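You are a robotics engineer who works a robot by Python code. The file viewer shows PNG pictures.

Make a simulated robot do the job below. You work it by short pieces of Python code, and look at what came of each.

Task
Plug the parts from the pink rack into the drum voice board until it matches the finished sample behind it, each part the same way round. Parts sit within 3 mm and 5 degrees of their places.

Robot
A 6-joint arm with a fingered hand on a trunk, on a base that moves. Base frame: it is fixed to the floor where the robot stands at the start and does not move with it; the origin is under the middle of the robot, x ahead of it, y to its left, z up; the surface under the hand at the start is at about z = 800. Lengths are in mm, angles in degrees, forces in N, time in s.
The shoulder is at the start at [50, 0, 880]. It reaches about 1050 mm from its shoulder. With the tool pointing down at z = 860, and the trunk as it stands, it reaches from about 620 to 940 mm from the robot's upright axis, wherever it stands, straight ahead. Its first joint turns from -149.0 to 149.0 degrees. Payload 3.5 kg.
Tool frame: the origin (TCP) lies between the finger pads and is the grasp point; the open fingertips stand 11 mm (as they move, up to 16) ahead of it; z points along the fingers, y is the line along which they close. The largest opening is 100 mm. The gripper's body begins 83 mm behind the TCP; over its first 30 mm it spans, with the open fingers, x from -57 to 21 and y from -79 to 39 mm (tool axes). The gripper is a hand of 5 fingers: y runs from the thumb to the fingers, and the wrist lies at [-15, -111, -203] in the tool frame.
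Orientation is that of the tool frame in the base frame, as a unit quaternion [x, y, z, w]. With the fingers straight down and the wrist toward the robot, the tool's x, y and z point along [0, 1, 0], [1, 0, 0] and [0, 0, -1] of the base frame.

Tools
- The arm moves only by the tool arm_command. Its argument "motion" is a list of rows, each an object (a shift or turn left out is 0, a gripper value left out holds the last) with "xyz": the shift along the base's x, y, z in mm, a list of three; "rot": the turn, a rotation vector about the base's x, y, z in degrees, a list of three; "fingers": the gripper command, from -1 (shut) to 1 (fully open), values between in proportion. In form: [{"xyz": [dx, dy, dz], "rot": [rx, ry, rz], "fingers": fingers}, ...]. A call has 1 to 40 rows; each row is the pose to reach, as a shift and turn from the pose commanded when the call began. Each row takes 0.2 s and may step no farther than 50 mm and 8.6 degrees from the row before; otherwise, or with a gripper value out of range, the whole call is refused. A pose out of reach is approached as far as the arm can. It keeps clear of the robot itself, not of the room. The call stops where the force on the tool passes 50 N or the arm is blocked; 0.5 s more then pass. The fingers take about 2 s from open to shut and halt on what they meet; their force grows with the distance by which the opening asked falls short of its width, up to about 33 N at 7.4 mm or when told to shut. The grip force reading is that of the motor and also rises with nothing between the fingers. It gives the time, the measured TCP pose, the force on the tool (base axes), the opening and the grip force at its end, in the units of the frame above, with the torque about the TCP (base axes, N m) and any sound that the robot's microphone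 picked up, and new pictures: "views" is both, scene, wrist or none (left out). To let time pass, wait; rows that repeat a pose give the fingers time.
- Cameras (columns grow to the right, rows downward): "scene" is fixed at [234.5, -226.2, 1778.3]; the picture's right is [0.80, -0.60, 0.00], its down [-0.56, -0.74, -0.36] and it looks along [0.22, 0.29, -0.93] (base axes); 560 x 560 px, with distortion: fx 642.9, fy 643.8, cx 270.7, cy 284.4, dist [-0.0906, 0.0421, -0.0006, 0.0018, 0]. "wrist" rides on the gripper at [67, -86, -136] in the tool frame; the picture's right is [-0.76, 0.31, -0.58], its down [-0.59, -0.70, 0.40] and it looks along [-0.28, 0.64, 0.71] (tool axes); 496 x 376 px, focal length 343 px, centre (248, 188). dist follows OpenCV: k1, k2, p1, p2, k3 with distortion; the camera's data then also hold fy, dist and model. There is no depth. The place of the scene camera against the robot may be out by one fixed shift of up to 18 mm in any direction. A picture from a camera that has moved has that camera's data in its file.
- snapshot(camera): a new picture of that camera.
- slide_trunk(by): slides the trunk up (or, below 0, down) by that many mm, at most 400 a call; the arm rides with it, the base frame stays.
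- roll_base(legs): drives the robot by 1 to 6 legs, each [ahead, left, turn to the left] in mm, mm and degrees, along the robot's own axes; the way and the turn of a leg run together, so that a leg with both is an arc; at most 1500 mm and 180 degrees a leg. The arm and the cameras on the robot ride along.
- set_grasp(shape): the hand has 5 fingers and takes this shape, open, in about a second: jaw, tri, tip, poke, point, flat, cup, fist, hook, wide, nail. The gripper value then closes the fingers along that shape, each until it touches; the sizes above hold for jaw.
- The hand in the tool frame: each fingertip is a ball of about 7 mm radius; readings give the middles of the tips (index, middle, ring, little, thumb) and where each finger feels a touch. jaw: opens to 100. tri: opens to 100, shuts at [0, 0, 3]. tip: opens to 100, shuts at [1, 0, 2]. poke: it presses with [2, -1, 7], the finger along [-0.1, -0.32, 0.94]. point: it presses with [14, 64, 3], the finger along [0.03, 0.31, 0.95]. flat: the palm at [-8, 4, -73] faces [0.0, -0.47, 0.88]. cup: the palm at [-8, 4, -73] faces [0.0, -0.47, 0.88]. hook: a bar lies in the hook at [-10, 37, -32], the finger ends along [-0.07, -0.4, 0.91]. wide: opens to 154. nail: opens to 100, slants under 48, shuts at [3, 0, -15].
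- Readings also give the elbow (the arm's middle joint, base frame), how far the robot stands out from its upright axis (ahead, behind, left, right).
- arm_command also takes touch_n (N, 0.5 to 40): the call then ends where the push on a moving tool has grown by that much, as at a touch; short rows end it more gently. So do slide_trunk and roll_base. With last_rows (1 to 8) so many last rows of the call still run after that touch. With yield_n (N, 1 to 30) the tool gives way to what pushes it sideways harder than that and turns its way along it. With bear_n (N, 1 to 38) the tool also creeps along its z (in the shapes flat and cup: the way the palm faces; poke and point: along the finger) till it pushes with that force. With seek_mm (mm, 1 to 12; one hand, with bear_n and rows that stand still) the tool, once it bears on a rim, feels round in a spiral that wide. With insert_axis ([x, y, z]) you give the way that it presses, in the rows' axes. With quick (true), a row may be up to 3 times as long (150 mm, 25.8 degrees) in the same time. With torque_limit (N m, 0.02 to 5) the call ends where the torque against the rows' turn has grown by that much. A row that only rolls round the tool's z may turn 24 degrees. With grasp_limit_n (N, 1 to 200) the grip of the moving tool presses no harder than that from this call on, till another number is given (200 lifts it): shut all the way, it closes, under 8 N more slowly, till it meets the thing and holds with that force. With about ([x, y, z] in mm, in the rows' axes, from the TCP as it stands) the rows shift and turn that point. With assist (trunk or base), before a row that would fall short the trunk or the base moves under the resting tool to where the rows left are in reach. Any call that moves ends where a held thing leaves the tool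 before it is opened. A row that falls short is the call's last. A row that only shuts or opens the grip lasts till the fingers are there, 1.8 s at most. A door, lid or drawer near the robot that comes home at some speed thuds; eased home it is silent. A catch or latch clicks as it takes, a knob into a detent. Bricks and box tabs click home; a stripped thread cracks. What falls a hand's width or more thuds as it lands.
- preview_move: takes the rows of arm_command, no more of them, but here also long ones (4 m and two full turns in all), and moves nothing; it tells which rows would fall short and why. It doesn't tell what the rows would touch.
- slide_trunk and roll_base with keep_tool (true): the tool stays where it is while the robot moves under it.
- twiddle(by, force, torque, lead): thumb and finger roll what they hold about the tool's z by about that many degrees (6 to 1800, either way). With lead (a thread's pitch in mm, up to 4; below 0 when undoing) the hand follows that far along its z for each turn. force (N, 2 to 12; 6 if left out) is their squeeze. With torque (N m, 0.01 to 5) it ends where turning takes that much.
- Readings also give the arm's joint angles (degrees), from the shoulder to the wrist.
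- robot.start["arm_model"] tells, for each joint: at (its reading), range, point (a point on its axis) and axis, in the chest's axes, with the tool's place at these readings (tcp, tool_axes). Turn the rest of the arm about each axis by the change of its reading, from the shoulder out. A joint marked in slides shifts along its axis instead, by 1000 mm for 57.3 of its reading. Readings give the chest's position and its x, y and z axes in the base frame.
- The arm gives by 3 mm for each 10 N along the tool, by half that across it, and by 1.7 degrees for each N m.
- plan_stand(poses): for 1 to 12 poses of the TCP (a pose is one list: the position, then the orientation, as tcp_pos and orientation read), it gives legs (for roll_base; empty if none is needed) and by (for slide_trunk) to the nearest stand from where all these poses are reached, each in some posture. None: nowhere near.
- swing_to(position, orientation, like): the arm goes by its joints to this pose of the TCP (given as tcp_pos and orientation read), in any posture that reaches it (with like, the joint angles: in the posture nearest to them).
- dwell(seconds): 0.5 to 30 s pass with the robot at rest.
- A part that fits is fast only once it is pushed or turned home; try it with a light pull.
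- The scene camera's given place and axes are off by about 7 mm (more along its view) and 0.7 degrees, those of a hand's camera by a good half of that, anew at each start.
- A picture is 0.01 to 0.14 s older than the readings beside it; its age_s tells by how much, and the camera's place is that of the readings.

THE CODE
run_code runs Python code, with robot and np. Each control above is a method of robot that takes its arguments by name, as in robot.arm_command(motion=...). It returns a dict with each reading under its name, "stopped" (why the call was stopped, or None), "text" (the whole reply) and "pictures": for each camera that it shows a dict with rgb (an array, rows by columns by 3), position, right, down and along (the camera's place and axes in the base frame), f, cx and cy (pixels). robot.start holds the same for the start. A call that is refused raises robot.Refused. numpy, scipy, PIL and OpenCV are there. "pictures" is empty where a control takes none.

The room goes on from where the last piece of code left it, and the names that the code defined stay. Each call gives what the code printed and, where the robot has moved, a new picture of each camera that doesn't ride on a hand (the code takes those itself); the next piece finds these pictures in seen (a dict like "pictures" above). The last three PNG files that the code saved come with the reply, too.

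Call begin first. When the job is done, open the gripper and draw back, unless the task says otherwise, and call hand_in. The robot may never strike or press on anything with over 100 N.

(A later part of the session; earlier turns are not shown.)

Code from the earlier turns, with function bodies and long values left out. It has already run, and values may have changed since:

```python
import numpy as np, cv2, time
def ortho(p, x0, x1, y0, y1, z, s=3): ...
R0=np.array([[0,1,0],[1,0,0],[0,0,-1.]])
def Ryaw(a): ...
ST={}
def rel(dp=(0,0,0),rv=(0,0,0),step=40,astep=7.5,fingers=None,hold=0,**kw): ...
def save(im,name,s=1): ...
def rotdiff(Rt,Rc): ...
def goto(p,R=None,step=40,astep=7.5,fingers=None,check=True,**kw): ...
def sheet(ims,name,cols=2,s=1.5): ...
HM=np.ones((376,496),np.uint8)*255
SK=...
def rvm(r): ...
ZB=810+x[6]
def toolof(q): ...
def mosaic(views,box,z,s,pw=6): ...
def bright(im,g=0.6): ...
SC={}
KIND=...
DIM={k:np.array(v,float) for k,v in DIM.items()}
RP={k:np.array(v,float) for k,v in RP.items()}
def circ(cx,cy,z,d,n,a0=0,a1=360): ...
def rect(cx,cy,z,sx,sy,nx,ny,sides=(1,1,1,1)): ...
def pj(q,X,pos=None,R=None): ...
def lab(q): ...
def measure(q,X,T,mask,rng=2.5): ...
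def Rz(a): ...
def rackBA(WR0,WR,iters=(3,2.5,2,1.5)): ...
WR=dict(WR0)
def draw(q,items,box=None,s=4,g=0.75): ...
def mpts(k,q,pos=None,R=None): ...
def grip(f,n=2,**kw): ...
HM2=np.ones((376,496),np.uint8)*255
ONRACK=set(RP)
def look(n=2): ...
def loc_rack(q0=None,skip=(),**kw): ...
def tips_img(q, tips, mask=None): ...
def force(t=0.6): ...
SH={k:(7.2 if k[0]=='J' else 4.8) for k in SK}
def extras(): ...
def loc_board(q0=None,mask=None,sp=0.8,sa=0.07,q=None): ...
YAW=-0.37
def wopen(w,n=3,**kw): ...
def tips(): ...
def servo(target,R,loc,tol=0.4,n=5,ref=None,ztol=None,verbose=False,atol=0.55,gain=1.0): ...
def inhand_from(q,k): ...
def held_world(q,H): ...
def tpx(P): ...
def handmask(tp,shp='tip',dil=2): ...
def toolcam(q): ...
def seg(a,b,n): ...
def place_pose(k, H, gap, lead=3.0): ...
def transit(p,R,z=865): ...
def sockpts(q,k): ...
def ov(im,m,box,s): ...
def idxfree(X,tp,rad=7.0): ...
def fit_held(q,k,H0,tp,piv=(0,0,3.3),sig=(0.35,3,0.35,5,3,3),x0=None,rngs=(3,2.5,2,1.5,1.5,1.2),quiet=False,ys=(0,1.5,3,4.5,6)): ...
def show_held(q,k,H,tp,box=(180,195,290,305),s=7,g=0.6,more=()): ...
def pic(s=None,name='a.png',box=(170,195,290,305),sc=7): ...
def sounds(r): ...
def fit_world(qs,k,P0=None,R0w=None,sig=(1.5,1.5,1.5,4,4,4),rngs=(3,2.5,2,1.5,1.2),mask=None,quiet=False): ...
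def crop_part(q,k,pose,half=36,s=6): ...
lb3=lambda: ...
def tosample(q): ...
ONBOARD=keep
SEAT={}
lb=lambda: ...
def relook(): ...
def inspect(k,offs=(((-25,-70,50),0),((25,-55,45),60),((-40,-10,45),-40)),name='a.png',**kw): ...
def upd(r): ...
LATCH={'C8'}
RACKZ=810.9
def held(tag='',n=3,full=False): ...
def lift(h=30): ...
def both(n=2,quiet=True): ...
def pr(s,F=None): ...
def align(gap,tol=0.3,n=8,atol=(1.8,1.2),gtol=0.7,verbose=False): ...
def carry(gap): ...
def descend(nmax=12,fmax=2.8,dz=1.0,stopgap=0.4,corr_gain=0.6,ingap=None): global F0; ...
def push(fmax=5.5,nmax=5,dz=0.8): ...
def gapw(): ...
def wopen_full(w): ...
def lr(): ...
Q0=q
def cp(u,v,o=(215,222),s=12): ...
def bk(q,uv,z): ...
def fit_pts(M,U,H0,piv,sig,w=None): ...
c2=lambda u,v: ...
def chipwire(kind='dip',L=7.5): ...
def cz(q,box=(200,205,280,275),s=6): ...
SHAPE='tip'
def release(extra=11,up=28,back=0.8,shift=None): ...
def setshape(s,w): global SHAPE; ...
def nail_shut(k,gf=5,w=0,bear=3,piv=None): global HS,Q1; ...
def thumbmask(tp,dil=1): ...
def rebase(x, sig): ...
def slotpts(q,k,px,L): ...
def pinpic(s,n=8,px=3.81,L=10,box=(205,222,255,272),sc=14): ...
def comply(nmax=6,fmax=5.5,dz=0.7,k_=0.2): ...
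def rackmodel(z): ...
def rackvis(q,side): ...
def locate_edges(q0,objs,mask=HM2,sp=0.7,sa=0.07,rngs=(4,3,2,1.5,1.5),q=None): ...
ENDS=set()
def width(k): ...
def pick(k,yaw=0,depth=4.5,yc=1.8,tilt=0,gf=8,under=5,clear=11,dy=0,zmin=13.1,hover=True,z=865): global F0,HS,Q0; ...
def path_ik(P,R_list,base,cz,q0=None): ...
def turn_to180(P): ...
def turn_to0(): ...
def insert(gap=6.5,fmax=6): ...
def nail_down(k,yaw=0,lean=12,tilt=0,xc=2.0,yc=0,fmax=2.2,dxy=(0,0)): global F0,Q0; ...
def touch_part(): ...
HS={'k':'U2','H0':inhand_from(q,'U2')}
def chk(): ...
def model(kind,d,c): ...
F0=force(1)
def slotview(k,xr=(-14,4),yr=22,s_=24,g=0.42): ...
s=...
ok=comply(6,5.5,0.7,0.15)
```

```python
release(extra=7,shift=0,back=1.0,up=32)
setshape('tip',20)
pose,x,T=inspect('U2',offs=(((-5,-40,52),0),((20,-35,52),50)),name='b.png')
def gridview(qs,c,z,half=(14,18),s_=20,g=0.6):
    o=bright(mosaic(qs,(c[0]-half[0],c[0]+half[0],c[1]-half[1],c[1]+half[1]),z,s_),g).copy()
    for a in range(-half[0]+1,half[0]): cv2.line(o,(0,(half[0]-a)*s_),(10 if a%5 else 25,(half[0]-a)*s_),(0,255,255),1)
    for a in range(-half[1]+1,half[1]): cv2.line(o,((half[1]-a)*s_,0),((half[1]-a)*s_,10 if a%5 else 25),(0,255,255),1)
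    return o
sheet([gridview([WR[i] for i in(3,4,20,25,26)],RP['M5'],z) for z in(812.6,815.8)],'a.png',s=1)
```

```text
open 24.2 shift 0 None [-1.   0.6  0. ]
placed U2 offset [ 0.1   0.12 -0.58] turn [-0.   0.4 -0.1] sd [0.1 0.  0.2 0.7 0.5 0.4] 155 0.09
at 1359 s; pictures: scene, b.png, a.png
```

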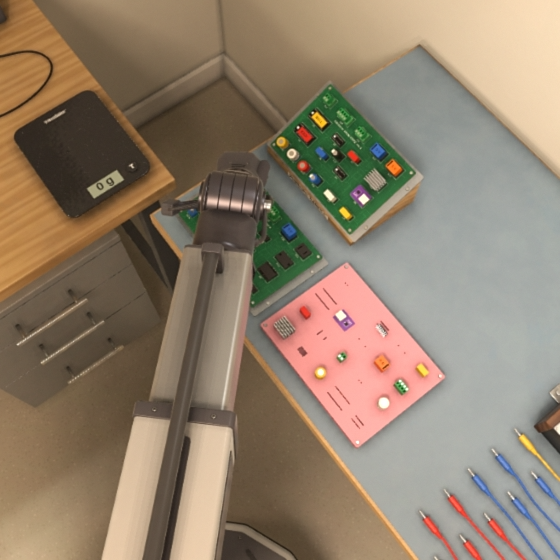

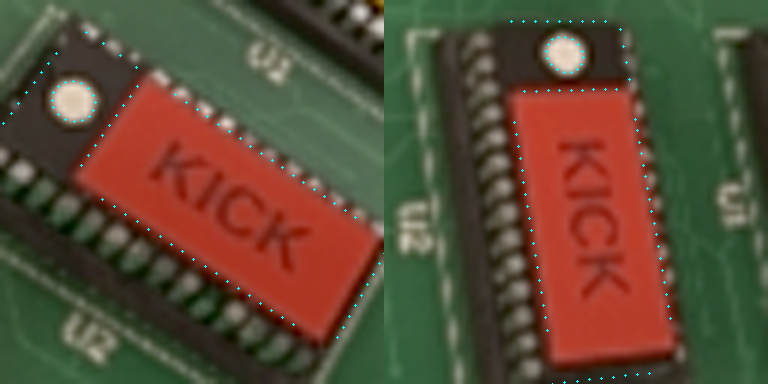

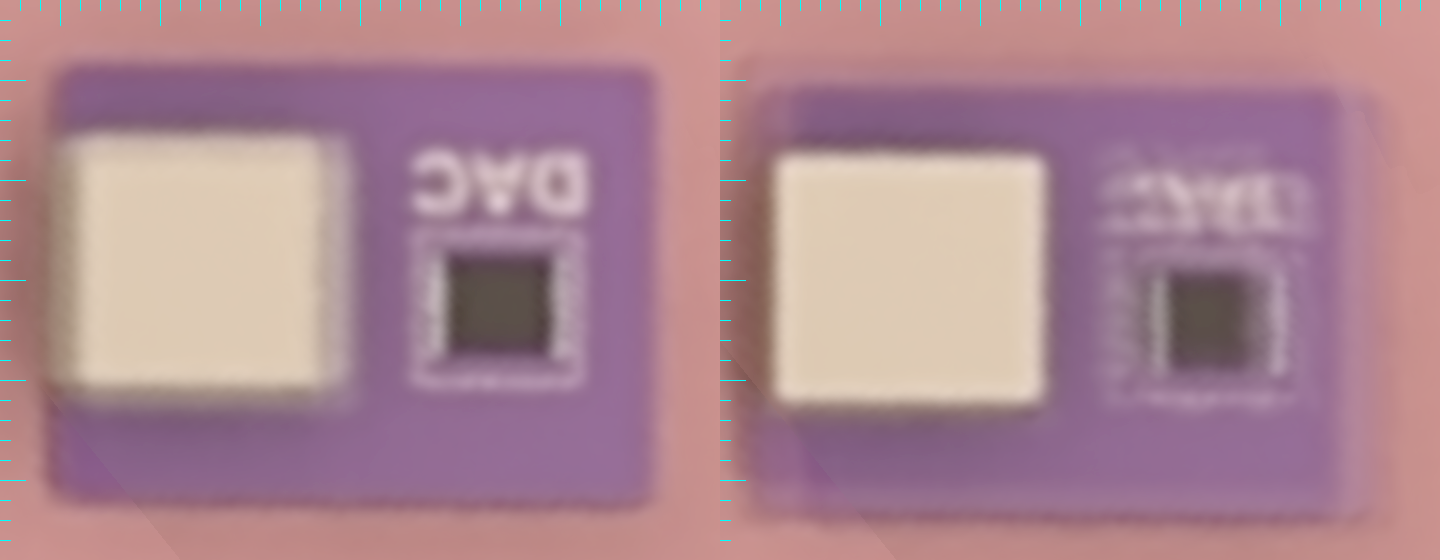

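```python
SEAT['U2']=9.25
DIM['mod']=np.array([21.9,29.9,1.6,12.4,13.4,8.55,3.3]);_model6=model
def model(kind,d,c):
    X,T=_model6(kind,d,c)
    if kind=='mod':
        E=rect(1.2,6.9,0.5,5.4,5.4,3,3)
        if c[0]>-10 and c[0]<10: pass
        X=np.vstack([X]+[e[0] for e in E]);T=np.vstack([T]+[e[1] for e in E])
    return X,T
pose,x=fit_world([WR[i] for i in(1,3,4,20,21,25,26)],'M5',P0=np.r_[RP['M5'][:2],812.5],R0w=Rz(180+YAW),sig=(1,1,.5,.1,.1,1),mask=HM);RP['M5']=np.r_[pose[0],180+YAW+x[5]];print(RP['M5'])
def nail_down(k,yaw=0,lean=0,tilt=0,xc=1.5,yc=1.6,fmax=3,dxy=(0,0),surf=RACKZ):
    global F0,Q0
    Rg=Rz(yaw+YAW)@rvm([0,-tilt,0])@R0@rvm([0,lean,0]);NP=np.array([xc,yc,-6.5]);c=RP[k][:2]+dxy
    goto(np.r_[c,surf+18]-Rg@NP,Rg,step=15)
    q=servo(np.r_[c,surf+12],Rg,lr,ref=NP,tol=0.8,ztol=1.5,n=3)
    F0=force(1.5)
    q=servo(np.r_[c,surf+5],Rg,lr,ref=NP,tol=0.4,n=5,atol=0.8)
    for i in range(11):
        tw,Rt=toolof(q);e=c-(tw+Rt@NP)[:2]
        rel(np.r_[0.6*e,-1]);F=force(0.8)-F0;tch=ST['r'].get('touch');q=lr();tw,Rt=toolof(q)
        if F[2]>fmax: break
    print('down',tw+Rt@NP-np.r_[c,surf],F,tch);Q0=q;return q
k='M5';turn_to180(RP[k]);goto([RP[k][0],RP[k][1]+10,845],Ryaw(180+YAW));setshape('nail',20);wopen(6,4);wopen_full(12);print(gapw())
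q=nail_down(k,yaw=180,tilt=2,xc=1.5,yc=1.5,dxy=(0.05,8.55),surf=812.5)
HS={'k':k,'H0':inhand_from(q,k)};print(touch_part())
save(draw(q,[(mpts(k,q)[0],(0,255,255))],(165,185,290,305),6,0.6),'a.png')
```

```text
placed M5 offset [-0.01  0.02 -0.26] turn [ 0.1  0.1 -0.2] sd [0.  0.  0.  0.1 0.1 0.1] 652 0.12
[513.19 -46.72 812.24 179.41]
[-26.5, 78.2, 0.0, 14.2, 17.3, -111.0, -151.5]
13.504545078950134
down [-0.5   0.17 -1.22] [0.5 1.3 5.1] [[-2.4, 11.8, -8.0], None, None, None, [-2.2, -10.7, -8.0]]
[array([ 11.4, -12.5,  -0.6]), None, None, None, array([-11. , -12.2,   0.9])]
at 1394 s; pictures: scene, a.png
```

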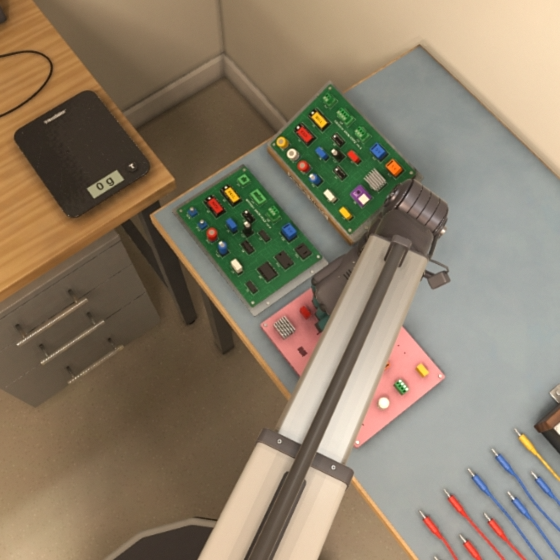

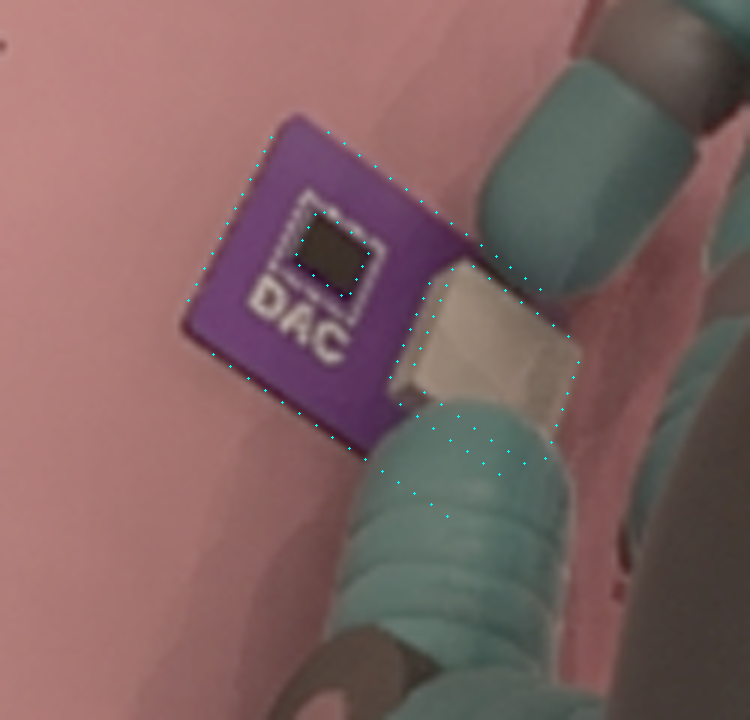

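```python
import inspect as _ins
np.set_printoptions(precision=2,suppress=True,linewidth=160)
for k in SC: print(k,KIND.get(k),'DIM',DIM.get(k) if k in DIM else DIM.get(KIND.get(k)),'SC',np.round(SC[k],1),'SH',SH.get(k),'SEAT',np.round(SEAT.get(k,0),2),'RP',np.round(RP.get(k,[0]),1))
print(ONRACK,ONBOARD,LATCH,ENDS,F0)
print(ST['r']['text'])
```

```text
J13 t2 DIM [11.76  9.73 13.72  3.72  2.92] SC [536.7 248.4] SH 7.3 SEAT 20.95 RP [470.9 -91.4 824.3  -0.1]
J14 t4 DIM [11.79 19.83 13.57  3.66  2.97] SC [536.5 207.6] SH 7.3 SEAT 20.99 RP [ 512.4 -181.6  824.4  179.4]
J15 t3 DIM [11.76 14.84 13.89  3.71  3.01] SC [536.2 164.4] SH 7.3 SEAT 21.22 RP [429.2 -46.2 824.4  -0.3]
K10 rel DIM [14.75 19.65 14.61 12.    2.09  7.3 ] SC [535.9 122.5] SH 5.15 SEAT 19.79 RP [471.2 -46.5 825.4  -0.5]
K11 rel DIM [14.75 19.65 14.61 12.    2.09  7.3 ] SC [535.6  84.4] SH 5.15 SEAT 19.76 RP [ 512.6 -136.6  825.5  179.6]
U1 big DIM [14.   35.6   3.76  3.83 14.15 12.69 27.13 -3.23] SC [502.6 238.6] SH 5.15 SEAT 9.21 RP [ 428.4 -136.2  815.2   -0.8]
U3 dip DIM [ 7.   19.51  4.03  3.81  6.1   0.05] SC [502.4 188.8] SH 5.15 SEAT 9.19 RP [ 428.3 -181.2  815.1   -0. ]
C7 film DIM [ 8.71 17.66 13.29] SC [502.1 144.7] SH 5.15 SEAT 18.41 RP [471.4  -1.5 824.3  -0.4]
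H12 hs DIM [21.83 28.08 14.47] SC [501.7  90.7] SH 5.15 SEAT 17.76 RP [429.4  -1.2 825.1  -0.5]
C17 el DIM [12.59  7.53 19.84] SC [485.3 166.8] SH 5.8 SEAT 25.82 RP [555.6  -2.  830.9 180. ]
U2 big DIM [14.   35.6   3.76  3.83 14.15 12.69 27.13 -3.23] SC [468.8 238.8] SH 5.15 SEAT 9.25 RP [512.7  -1.9 814.9 180.5]
C6 film DIM [ 8.71 17.66 13.29] SC [468.4 188.9] SH 5.15 SEAT 18.68 RP [ 554.6 -137.   824.3    0.4]
U4 dip DIM [ 7.   19.51  4.03  3.81  6.1   0.05] SC [468.1 145.1] SH 5.15 SEAT 9.41 RP [ 428.3 -181.2  815.1   -0. ]
M5 mod DIM [21.9  29.9   1.6  12.4  13.4   8.55  3.3 ] SC [467.8  90.9] SH 5.15 SEAT 6.88 RP [513.2 -46.7 812.2 179.4]
RV18 kn DIM [15.89  9.11 14.84] SC [432.9 251.2] SH 7.6 SEAT 22.41 RP [428.9 -91.2 825.7  -0. ]
RV19 kn DIM [15.89  9.11 14.84] SC [432.7 222.2] SH 7.6 SEAT 22.3 RP [ 467.4 -182.8  825.7    0. ]
RV20 kn DIM [15.89  9.11 14.84] SC [432.5 193.1] SH 7.6 SEAT 22.57 RP [550.3 -52.5 825.7   0. ]
C16 el DIM [12.59  7.53 19.84] SC [432.2 163.2] SH 5.8 SEAT 25.83 RP [ 470.6 -136.4  831.2    0. ]
C8 film DIM [ 8.71 17.66 13.29] SC [432.  125.2] SH 5.15 SEAT 18.43 RP [432.2 125.2 831.2  -0.4]
C9 film DIM [ 8.71 17.66 13.29] SC [431.7  85.2] SH 5.15 SEAT 18.47 RP [ 554.3 -181.9  824.4   -0. ]
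{'K11', 'J14', 'M5', 'C9', 'RV18', 'C7', 'H12', 'J13'} {'C8': None, 'RV20': None, 'K10': None, 'C16': None, 'U1': None, 'U3': None, 'J15': None, 'C6': None, 'C17': None, 'U2': None} {'U1', 'C8', 'C17', 'C16', 'U3', 'C6', 'U2', 'J15', 'K10', 'RV20'} {'C6'} [ 0.2 -0.2  0.2]
time_s: 1394.2
tcp_pos: [514.2, -37.7, 806.4]
orientation: [-0.705, 0.71, 0.012, -0.008]
wrist_force: [0.9, -0.1, 5.0]
mean force: [0.38, 1.58, 5.54]
moment: [-0.01, -0.07, -0.03]
gripper_width: 12.2
gripper_force: 0.1
shape: nail
fingertips: [[3.2, 14.4, -14.3], [-9.5, -12.0, -31.9], [-22.9, -16.2, -41.1], [-33.2, -14.9, -47.9], [2.3, -13.8, -14.6]]
touch: [[-2.3, 12.3, -6.5], -, -, -, [-1.9, -10.0, -8.7]]
joint angles: [-26.9, 74.1, 0.0, 15.6, 17.8, -108.6, -152.5]
elbow: [545.7, -66.6, 1034.7]
trunk travel left (down, up): [-707.0, 3.0]
robot x, y, heading: [-64.0, -355.2, 0.0]
stands out: [756.0, 340.0, 379.0, 310.0]
chest position: [-64.2, -350.4, 1212.2]
chest axes: [[1.0, -0.0015, 0.0008], [0.0015, 1.0, -0.0013], [-0.0008, 0.0013, 1.0]]
at 1394 s; pictures: none, as the robot has not moved
```

```python
q=lr();save(draw(q,[(mpts('M5',q)[0],(0,255,255))],(170,190,300,320),7,0.6),'a.png')
print(inhand_from(q,'M5'),touch_part())
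```

```text
(array([10.3 ,  1.35, -7.06]), array([[-0.01,  1.  , -0.01],
       [ 1.  ,  0.01,  0.03],
       [ 0.03, -0.  , -1.  ]])) [array([ 11.4, -10.7,  -0. ]), None, None, None, array([-11.2, -11.4,  -0.3])]
at 1395 s; pictures: scene, a.png
```

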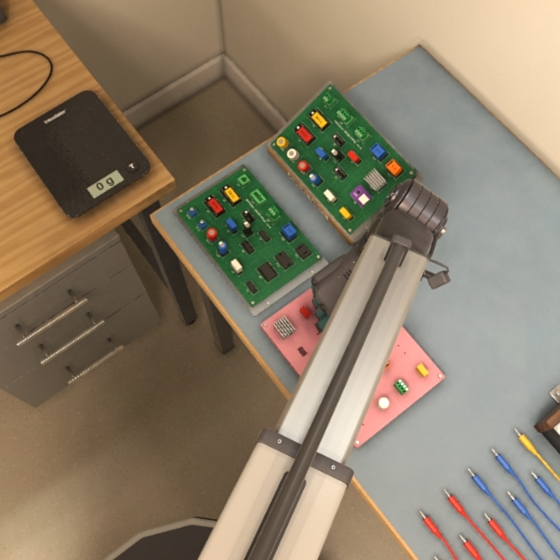

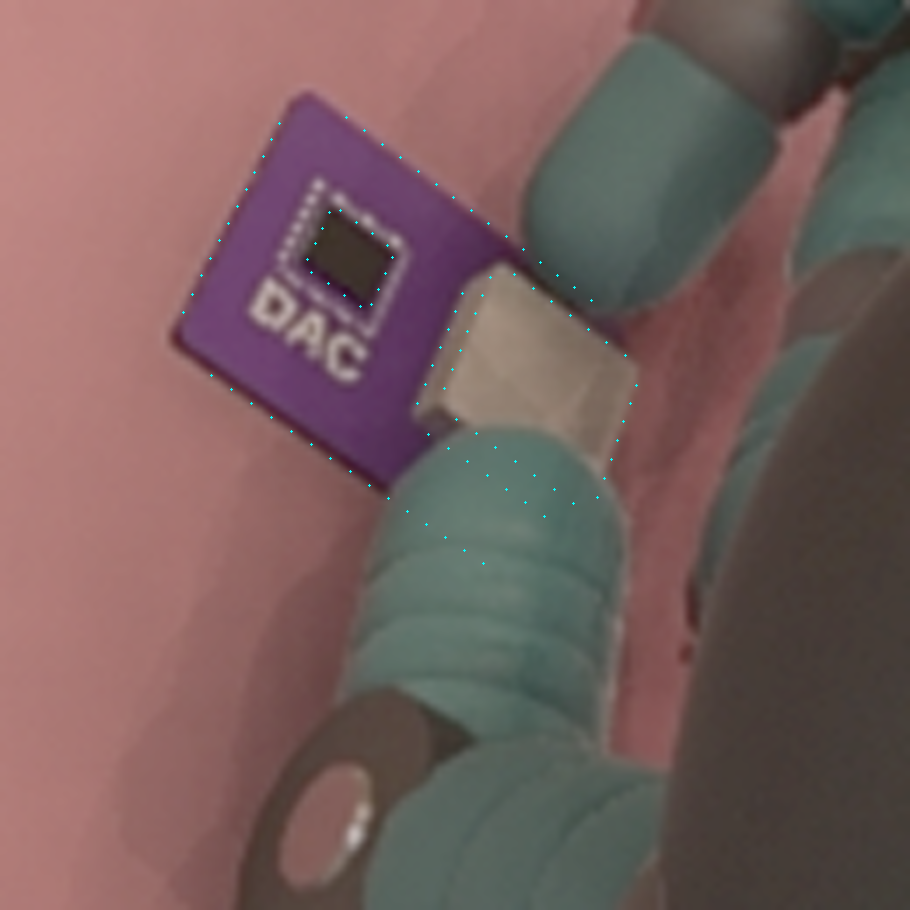

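```python
rel((0,0,3.2));print(force(0.8)-F0,ST['r'].get('touch'))
wopen(10,4);print(gapw(),ST['r']['gripper_width'],ST['r'].get('touch'))
for i in range(6):
    q=lr();H=inhand_from(q,'M5');HS['H0']=H
    tw,Rt=toolof(q);c=RP['M5'][:2]+Rz(RP['M5'][3])[:2,:2]@[0,-8.55];e=c-(tw+Rt@np.array([1.5,0.5,-6.5]))[:2]
    rel(np.r_[0.6*e,-0.8]);F=force(0.8)-F0;print(H[0],e,F,touch_part())
    if F[2]>2.5:break
q=lr();HS['H0']=inhand_from(q,'M5');print(HS['H0'][0],touch_part())
save(draw(q,[(mpts('M5',q)[0],(0,255,255))],(170,190,300,320),6,0.6),'a.png')
```

```text
[-0.1  0.2  1.5] [None, None, None, None, [-1.1, -11.3, -6.7]]
8.135491862617375 6.9 [[4.9, 6.7, -11.2], None, None, None, [0.0, -4.6, -8.9]]
STOPPED stopped in row 1: the held thing left the tool; the commanded pose is now the measured one
[10.01  1.3  -6.73] [-0.75  0.04] [-0.4 -1.1  3.2] [array([ 9.8, -3.5, -0.5]), None, None, None, None]
[ 9.66  1.25 -6.24] [array([10.3, -2.4,  0.7]), None, None, None, None]
at 1400 s; pictures: scene, a.png
```

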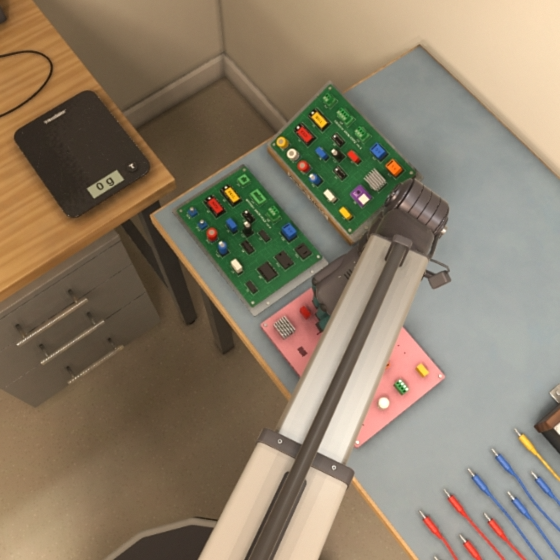

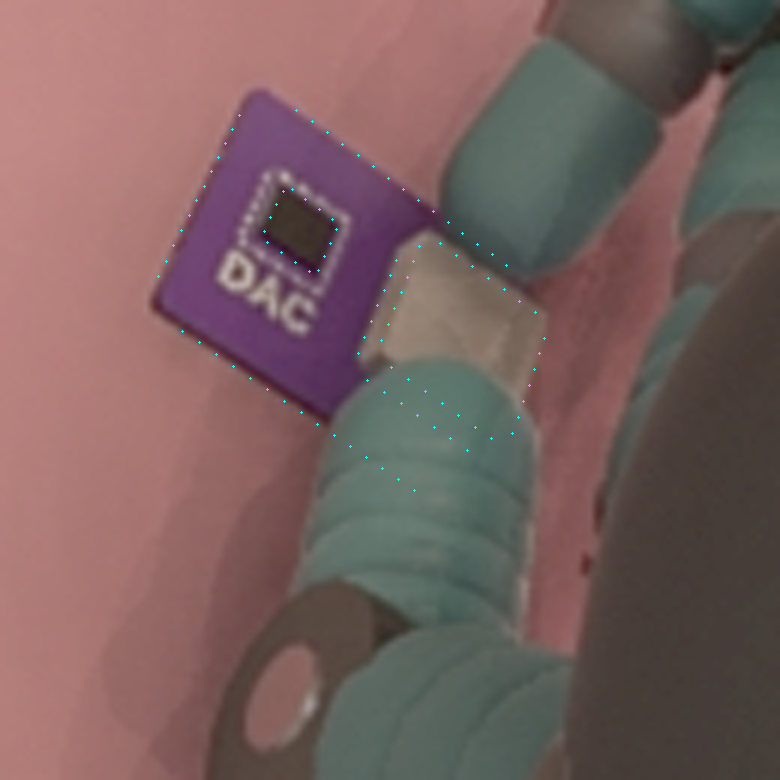

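```python
print(gapw(),tips())
nail_shut('M5',gf=5,bear=4)
HS['piv']=(0,0.5,-8.3);HS['sig']=(0.6,2,0.5,5,8,3)
print(touch_part(),gapw())
im=held('g',full=True);print(HS['H'][0],touch_part());save(im,'a.png')
```

```text
11.612496949731398 [[  2.6  12.6 -14.1]
 [  2.6 -13.  -14.9]]
5.3 4.8 [  3.6   9.8 -15.9   2.9 -10.6 -15.4] [[3.5, 6.9, -9.1], None, None, None, [0.3, -5.4, -8.7]] [-0.2  0.4  3.1]
H0 [10.21  1.23 -6.44]
[array([ 4.9, -7.4,  3. ]), None, None, None, array([-6.4, -9.9,  2.6])] 6.418129199316962
held M5 x [ 0.13  0.1  -0.12  0.26 -0.15 -1.81] sd [0.15 0.28 0.37 0.53 0.78 0.43] n 62 med 0.06 score 50.8
[10.35  1.   -6.53] [array([ 5.1, -7.4,  3.7]), None, None, None, array([ -6.2, -10.2,   2.1])]
at 1404 s; pictures: scene, a.png
```

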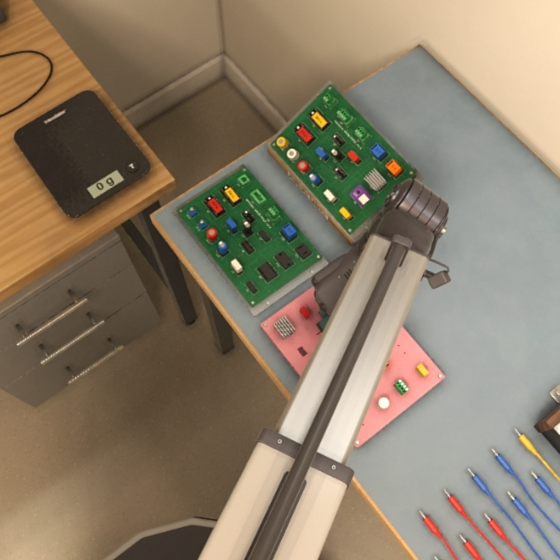

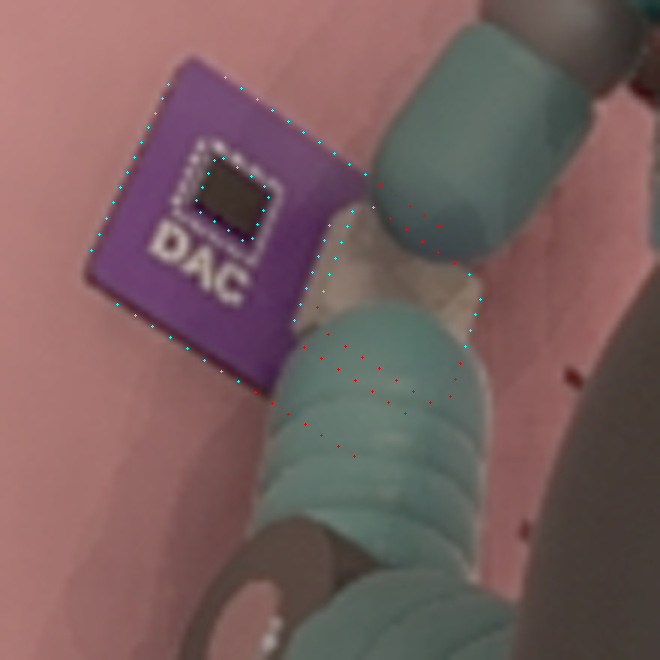

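```python
r=rel((0,0,7),step=8);F=force(0.8)-F0;print(F,ST['r']['gripper_width'],ST['r']['gripper_force'],touch_part())
im=held('g',full=True);print(HS['H'][0],touch_part());save(im,'a.png')
```

```text
[-1.  -0.1  0.1] 4.7 5.3 [array([ 5.7, -9.7,  2. ]), None, None, None, array([ -5.8, -11.5,   1.4])]
held M5 x [ 0.35 -0.02  0.04  0.48 -7.87 -1.52] sd [0.13 0.26 0.35 0.56 1.03 0.47] n 61 med 0.11 score 48.6
[10.22  0.92 -5.01] [array([ 5.7, -9.5,  2.9]), None, None, None, array([ -6.4, -10.7,   1.1])]
at 1406 s; pictures: scene, a.png
```

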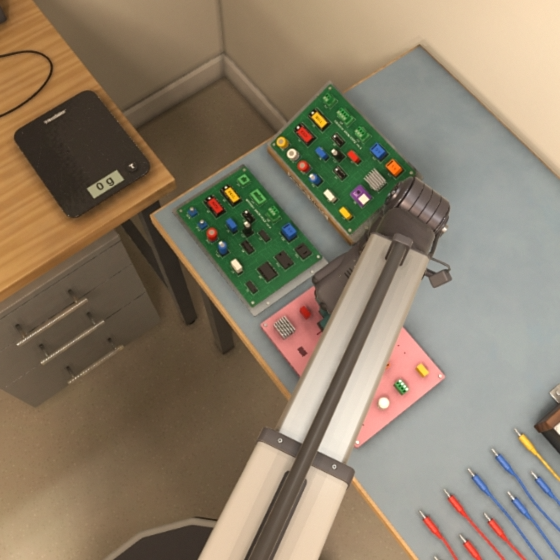

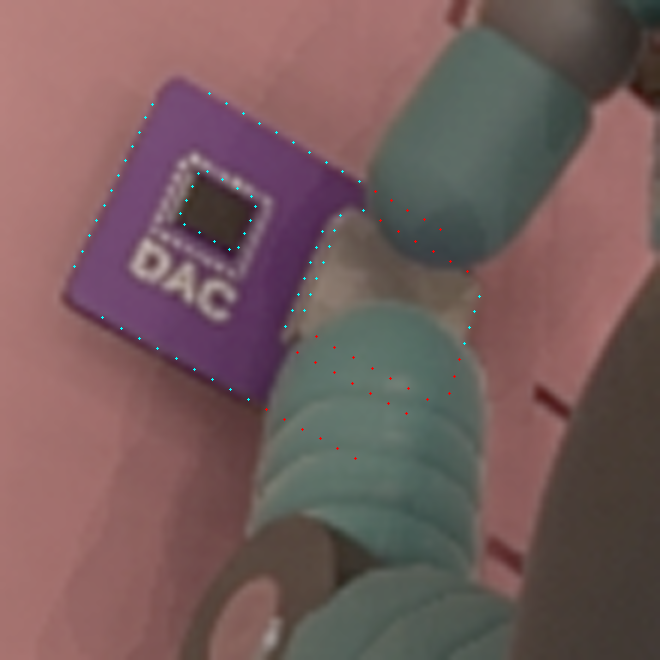

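```python
r=rel((0,0,7),step=8);F=force(0.8)-F0;print(F,ST['r']['gripper_width'],ST['r']['gripper_force'],touch_part())
im=held('g',full=True);print(HS['H'][0],touch_part())
upd(robot.dwell(seconds=4));im2=held('g');print(HS['H'][0],touch_part(),ST['r']['gripper_width']);save(np.hstack([im,im2]),'a.png')
```

```text
[-0.3  0.4  0. ] 4.2 4.5 [array([  5.8, -11. ,   2.5]), None, None, None, array([ -5.9, -11.1,   1.5])]
held M5 x [  0.55   0.22   0.48  -1.66 -13.73   0.9 ] sd [0.15 0.26 0.39 0.65 1.11 0.59] n 53 med 0.12 score 38.7
[10.02  1.7  -3.62] [array([  5.3, -10.5,   2.7]), None, None, None, array([ -6.8, -11.1,   1.7])]
held M5 x [  0.37   0.31   0.65   0.09 -14.7    2.92] sd [0.15 0.26 0.39 0.61 1.09 0.54] n 58 med 0.15 score 41.8
[ 9.72  2.04 -3.26] [array([  4.8, -10.4,   3. ]), None, None, None, array([ -6.4, -12. ,   1.7])] 3.8
at 1412 s; pictures: scene, a.png
```

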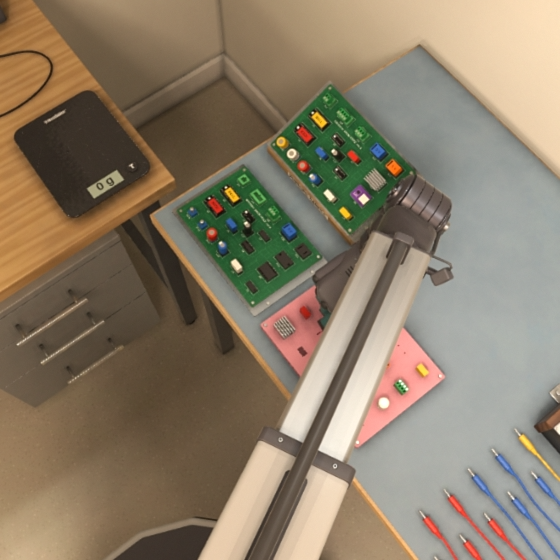

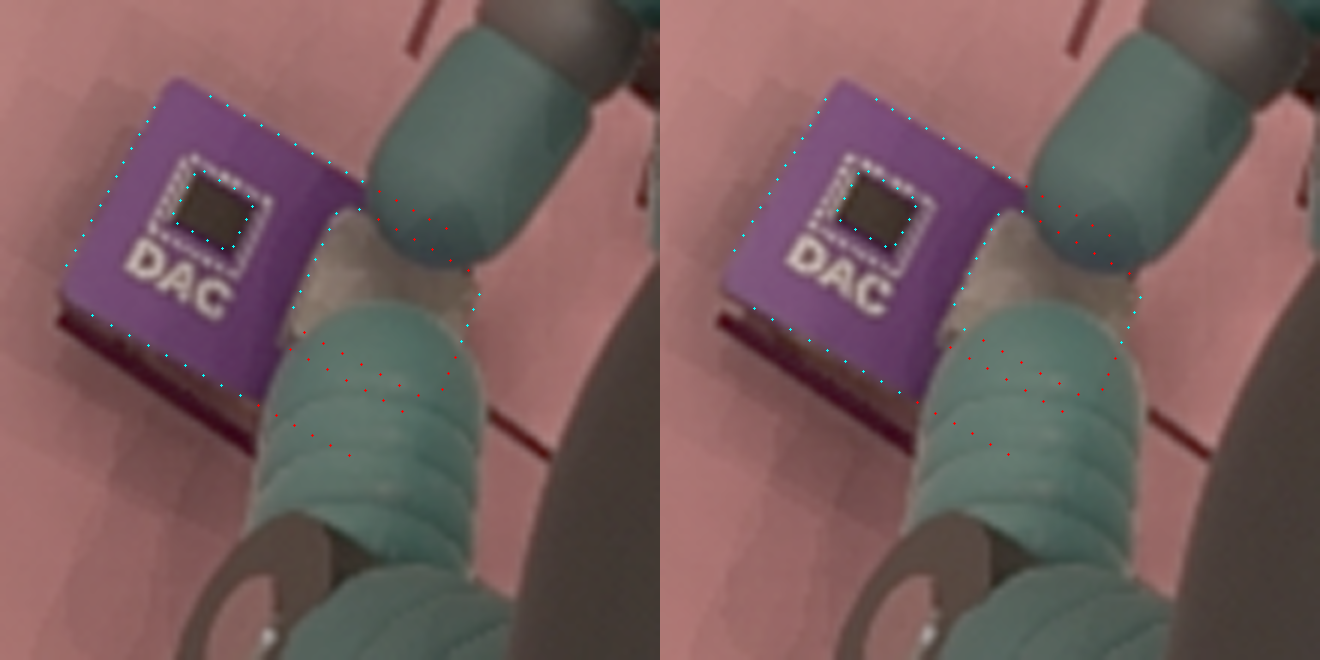

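```python
def held_rack(n=2):
    k=HS['k'];q0=look(n);tp=tips();H,x=fit_held(q0,k,HS['H0'],tp,piv=HS['piv'],sig=HS['sig'],x0=HS['x'],quiet=True);HS['x']=x;HS['H']=H
    q=loc_rack(q0,skip=(k,),mask=HM2&handmask(tp,SHAPE,4));P,R=held_world(q,H);return q,P,R
HS['sig']=(0.8,2,1.0,5,15,5)
q,P,R=held_rack();rv=rotdiff(Rz(RP['M5'][3]),R);tw,Rt=toolof(q);print(P-RP['M5'][:3],rv,ST['r']['gripper_width'])
rv[:2]*=0.6;a=P-tw
rel(np.r_[RP['M5'][:2]-P[:2],-3.5]+a-rvm(rv)@a,rv,step=6,astep=5)
q,P,R=held_rack();rv=rotdiff(Rz(RP['M5'][3]),R);print(P-RP['M5'][:3],rv,ST['r']['gripper_width'],touch_part())
save(show_held(q,'M5',HS['H'],tips(),(170,195,290,305),6),'a.png')
```

```text
[-1.05 -0.1   8.07] [-14.74  -0.36   3.54] 3.8
[0.81 0.64 5.13] [-5.22 -0.11  0.01] 3.8 [array([  5.1, -10.8,   3.2]), None, None, None, array([ -7.3, -12. ,   2.5])]
at 1414 s; pictures: scene, a.png
```

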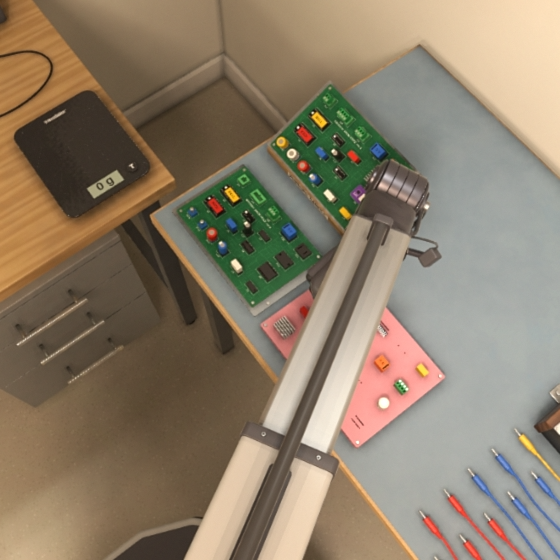

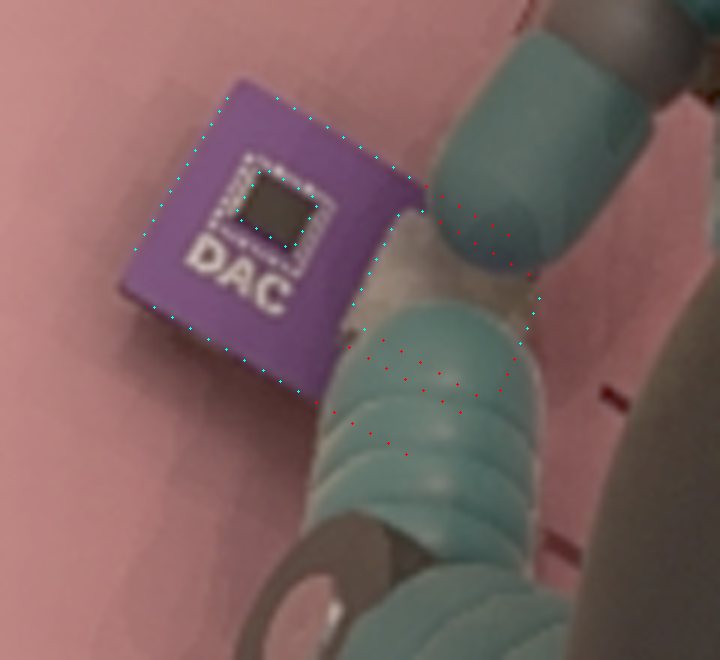

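```python
for i in range(8):
    e=RP['M5'][:2]-P[:2];rel(np.r_[np.clip(0.7*e,-0.7,0.7),-1.0 if i else 0]);q,P,R=held_rack();F=np.array(ST['r']['wrist_force'])-F0
    print(P-RP['M5'][:3],rotdiff(Rz(RP['M5'][3]),R),ST['r']['gripper_width'],F)
    if F[2]>2.5 or not ST['r'].get('touch'): break
save(show_held(q,'M5',HS['H'],tips(),(170,195,290,305),6),'a.png')
```

```text
[-0.77 -0.12  4.84] [-5.4  -0.28  0.1 ] 3.8 [ 1.  -0.7 -1.1]
[-0.53  0.13  3.4 ] [-4.82 -0.12 -0.06] 3.8 [-0.4  0.6  0.5]
[ 0.08 -0.57  3.34] [-4.43 -1.94 -0.51] 3.8 [-1.5  0.5  0.2]
[-0.18  0.25  2.64] [-3.75 -1.03 -1.18] 3.8 [-0.8  0.3 -1.1]
[1.23 0.26 2.46] [ -4.04 -14.14   1.36] 2.7 [-2.8  0.   0.5]
[ 0.84 -0.08  1.39] [ -3.8  -11.51   1.09] 0.6 [-2.9  0.4  1.3]
[0.29 0.07 0.4 ] [-3.22 -9.27  0.88] 0.6 [-2.5 -0.3  2.2]
[-0.03  0.16 -0.42] [-2.58 -6.21  0.73] 0.7 [-3.8  0.6  2. ]
at 1422 s; pictures: scene, a.png
```

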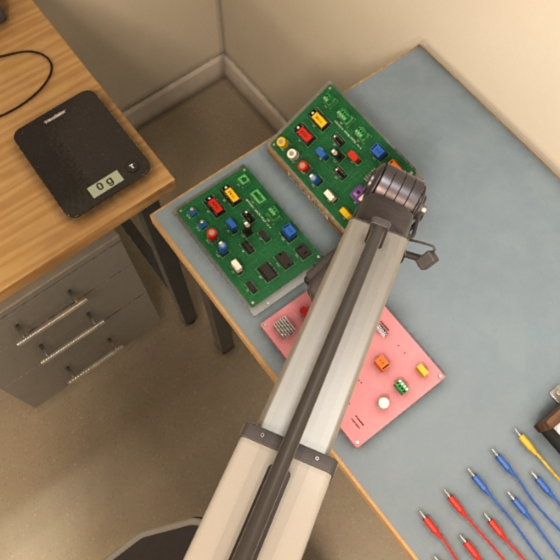

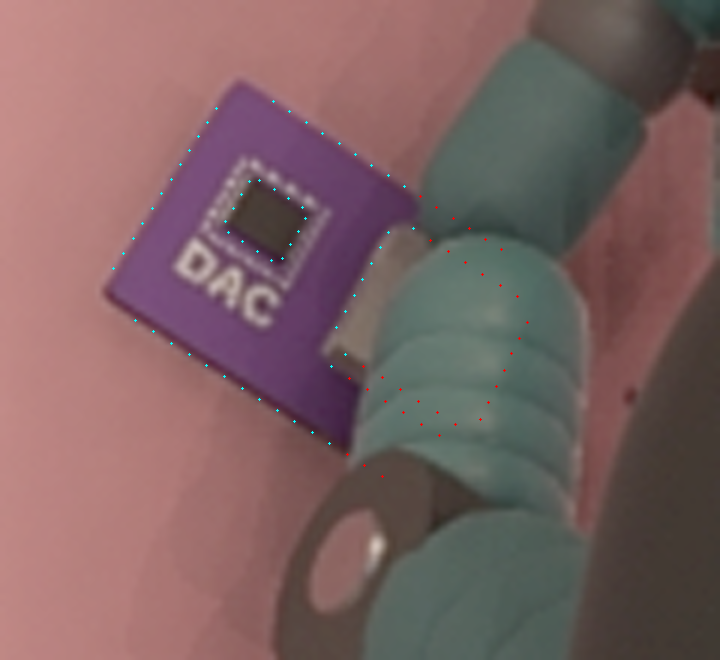

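```python
rel((0,0,1.0));wopen(10,3);print(force()-F0,ST['r'].get('touch'))
rel((0,0,12),step=5);wopen_full(30);print(gapw(),ST['r'].get('touch'))
goto(ST['p']+[0,0,4],Rz(180+YAW)@R0,step=10)
q=loc_rack(look(2),skip=('M5',),mask=HM2&handmask(tips(),SHAPE,4))
pose,x=fit_world([q],'M5',RP['M5'][:3],Rz(RP['M5'][3]),mask=HM2&handmask(tips(),SHAPE,4))
save(crop_part(q,'M5',pose,50,7),'a.png');print(SK['M5'],tips())
```

```text
[0.1 0.6 0.1] None
30.843728658531504 None
placed M5 offset [0.49 0.25 0.64] turn [ 0.9 -0.8 -0.5] sd [0.6 0.3 1.1 1.8 1.  0.6] 38 0.07
[np.float64(467.8177938628451), np.float64(90.9398285415632), np.float64(22.49623630318018), np.float64(28.961211266794354), 5] [[  1.7  21.4 -14.1]
 [  3.1 -23.4 -15.5]]
at 1429 s; pictures: scene, a.png
```

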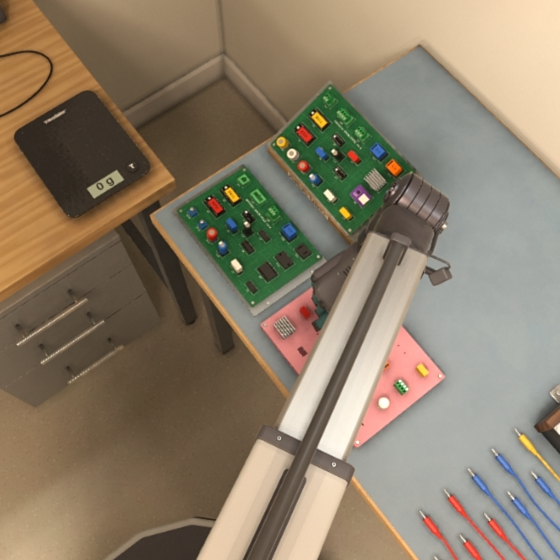

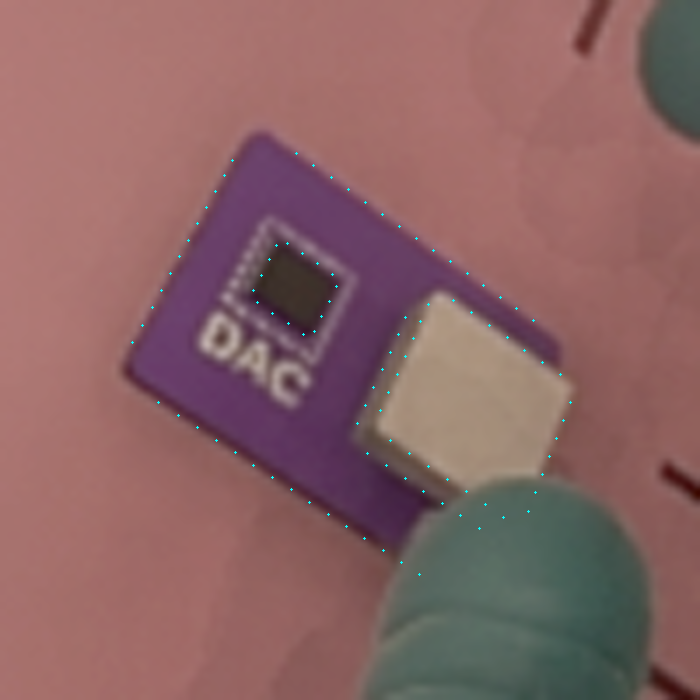

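```python
wopen(22,4);print(gapw(),tips())
q=nail_down('M5',yaw=180,tilt=2,xc=1.5,yc=0.6,dxy=(0,1.5));HS={'k':'M5','H0':inhand_from(q,'M5')};print(HS['H0'][0],touch_part(),gapw())
save(draw(q,[(mpts('M5',q)[0],(0,255,255))],(170,190,300,320),6,0.6),'a.png')
```

```text
22.318865621051543 [[  3.6  17.7 -13.9]
 [  3.2 -18.6 -15. ]]
down [-0.19  0.02 -0.1 ] [ 1.1 -0.1  3.1] [[5.4, 17.8, -6.0], None, None, None, [-0.1, -20.0, -6.6]]
[ 3.02  0.44 -7.94] [array([17.3,  2.7, -1.3]), None, None, None, None] 24.504155619880827
at 1448 s; pictures: scene, a.png
```

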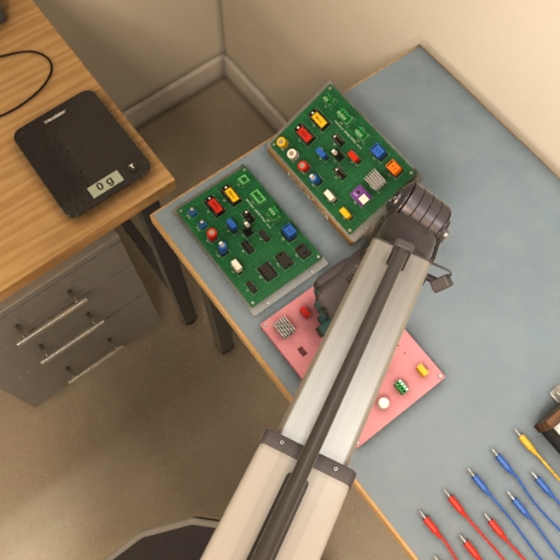

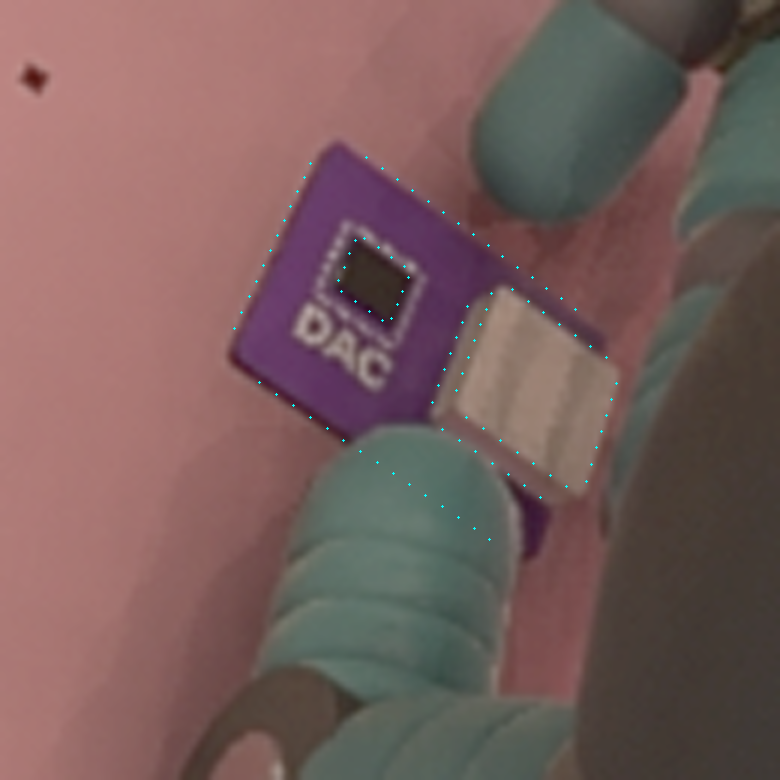

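```python
nail_shut('M5',gf=5,bear=4)
HS['piv']=(2,0.5,-7);HS['sig']=(0.6,2,0.8,5,8,3)
print(touch_part(),gapw())
im=held('g',full=True);print(HS['H'][0],touch_part());save(im,'a.png')
```

```text
9.9 4.8 [  4.4  13.5 -14.7   1.7 -12.2 -15.8] [[2.7, 11.0, -7.4], None, None, None, [-0.8, -7.4, -8.1]] [0.1 0.2 5.9]
H0 [ 3.22  0.17 -7.58]
[array([11. , -0.6,  0.3]), None, None, None, array([-6.9, -4. ,  0.1])] 11.864841000864473
held M5 x [-0.48  0.41  0.18  0.45  0.03 -0.72] sd [0.22 0.32 0.47 0.59 0.7  0.41] n 57 med 0.11 score 47.4
[ 2.74  0.56 -7.41] [array([9.9, 0.5, 0.1]), None, None, None, array([-7. , -3.8,  0.7])]
at 1452 s; pictures: scene, a.png
```

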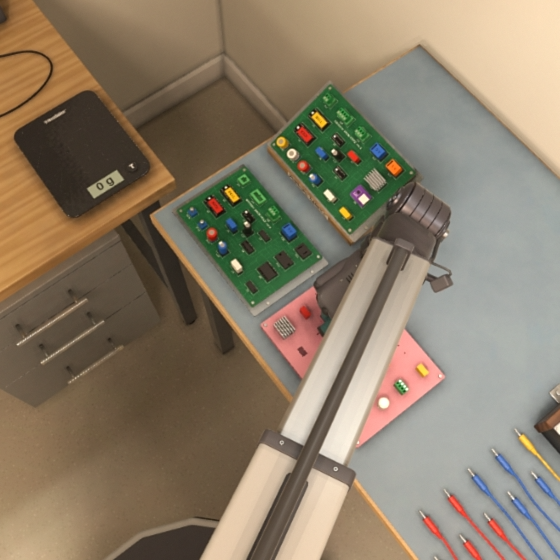

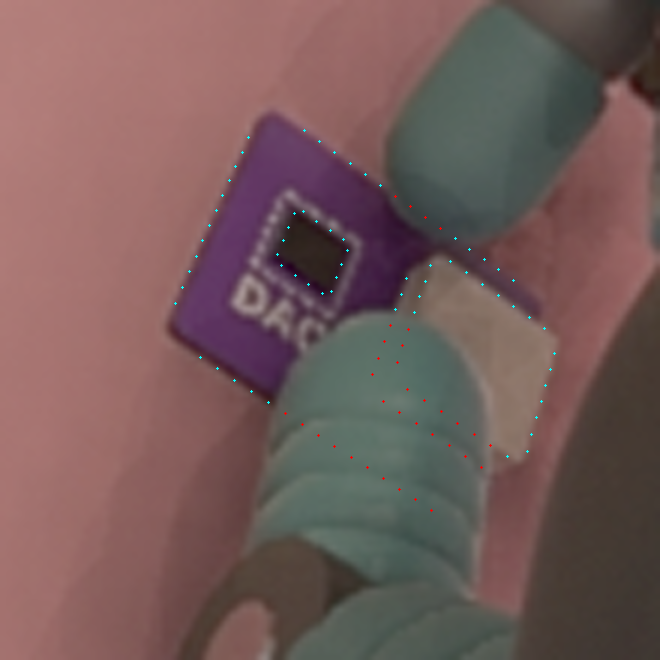

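```python
r=rel((0,0,8),step=8);F=force(0.8)-F0;print(F,ST['r']['gripper_width'],ST['r']['gripper_force'],touch_part())
HS['sig']=(0.8,2,1.0,7,12,5)
im=held('g',full=True);print(HS['H'][0],touch_part(),ST['r']['gripper_width']);save(im,'a.png')
```

```text
STOPPED stopped in row 1: the held thing left the tool; the commanded pose is now the measured one
[ 4.5 -0.7  3.4] 0.1 5.6 [None, None, None, None, array([-1.9, -1.4,  4.1])]
held M5 x [ 0.67  1.33  1.02 15.89  6.21 -4.91] sd [0.33 0.51 0.74 0.77 0.66 0.69] n 36 med 0.18 score 22.2
[ 3.8   1.59 -6.78] [None, None, None, None, array([-4. , -2.3,  2.9])] 0.1
at 1454 s; pictures: scene, a.png
```

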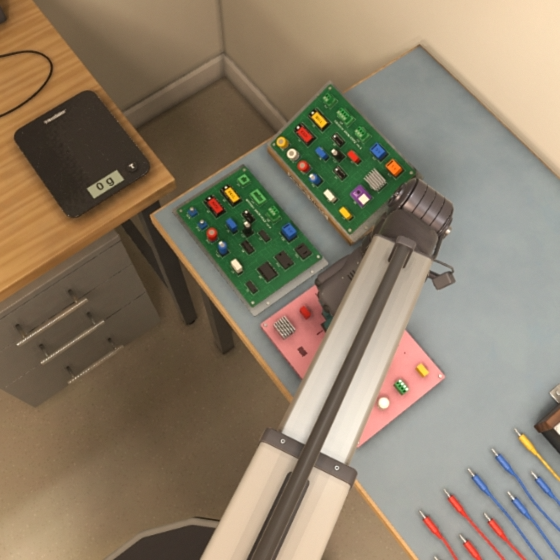

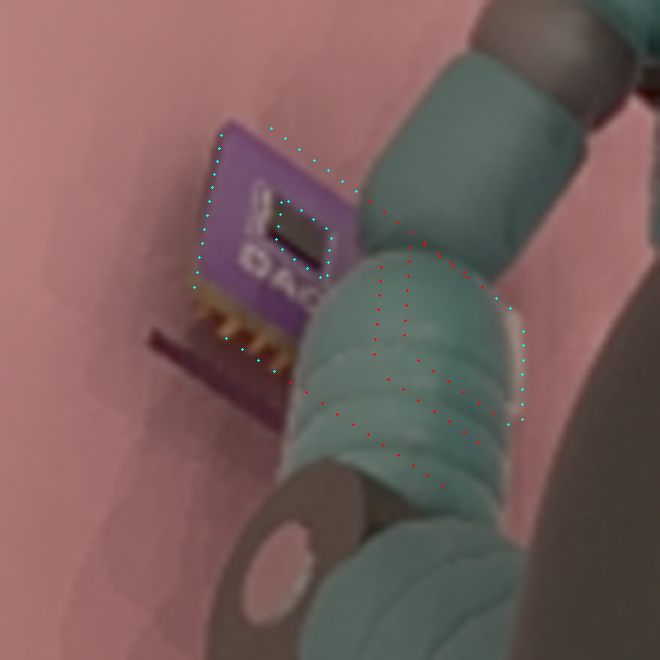

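```python
r=upd(robot.arm_command(motion=[{'fingers':w/50-1} for w in (4,4,7,7,10,10,14,14,18,18,22,22,26,26)],grasp_limit_n=5));print(force()-F0,ST['r'].get('touch'),gapw())
q=loc_rack(look(2),skip=('M5',),mask=HM2&handmask(tips(),SHAPE,4))
pose,x=fit_world([q],'M5',RP['M5'][:3],Rz(RP['M5'][3]),mask=HM2&handmask(tips(),SHAPE,4))
save(crop_part(q,'M5',pose,50,7),'a.png')
```

```text
[0.7 0.3 0.9] None 27.303026523488562
placed M5 offset [-0.06  0.56  0.16] turn [-0.2 -0.5 -0.2] sd [0.9 0.4 1.2 3.7 1.4 0.8] 15 0.03
at 1460 s; pictures: scene, a.png
```

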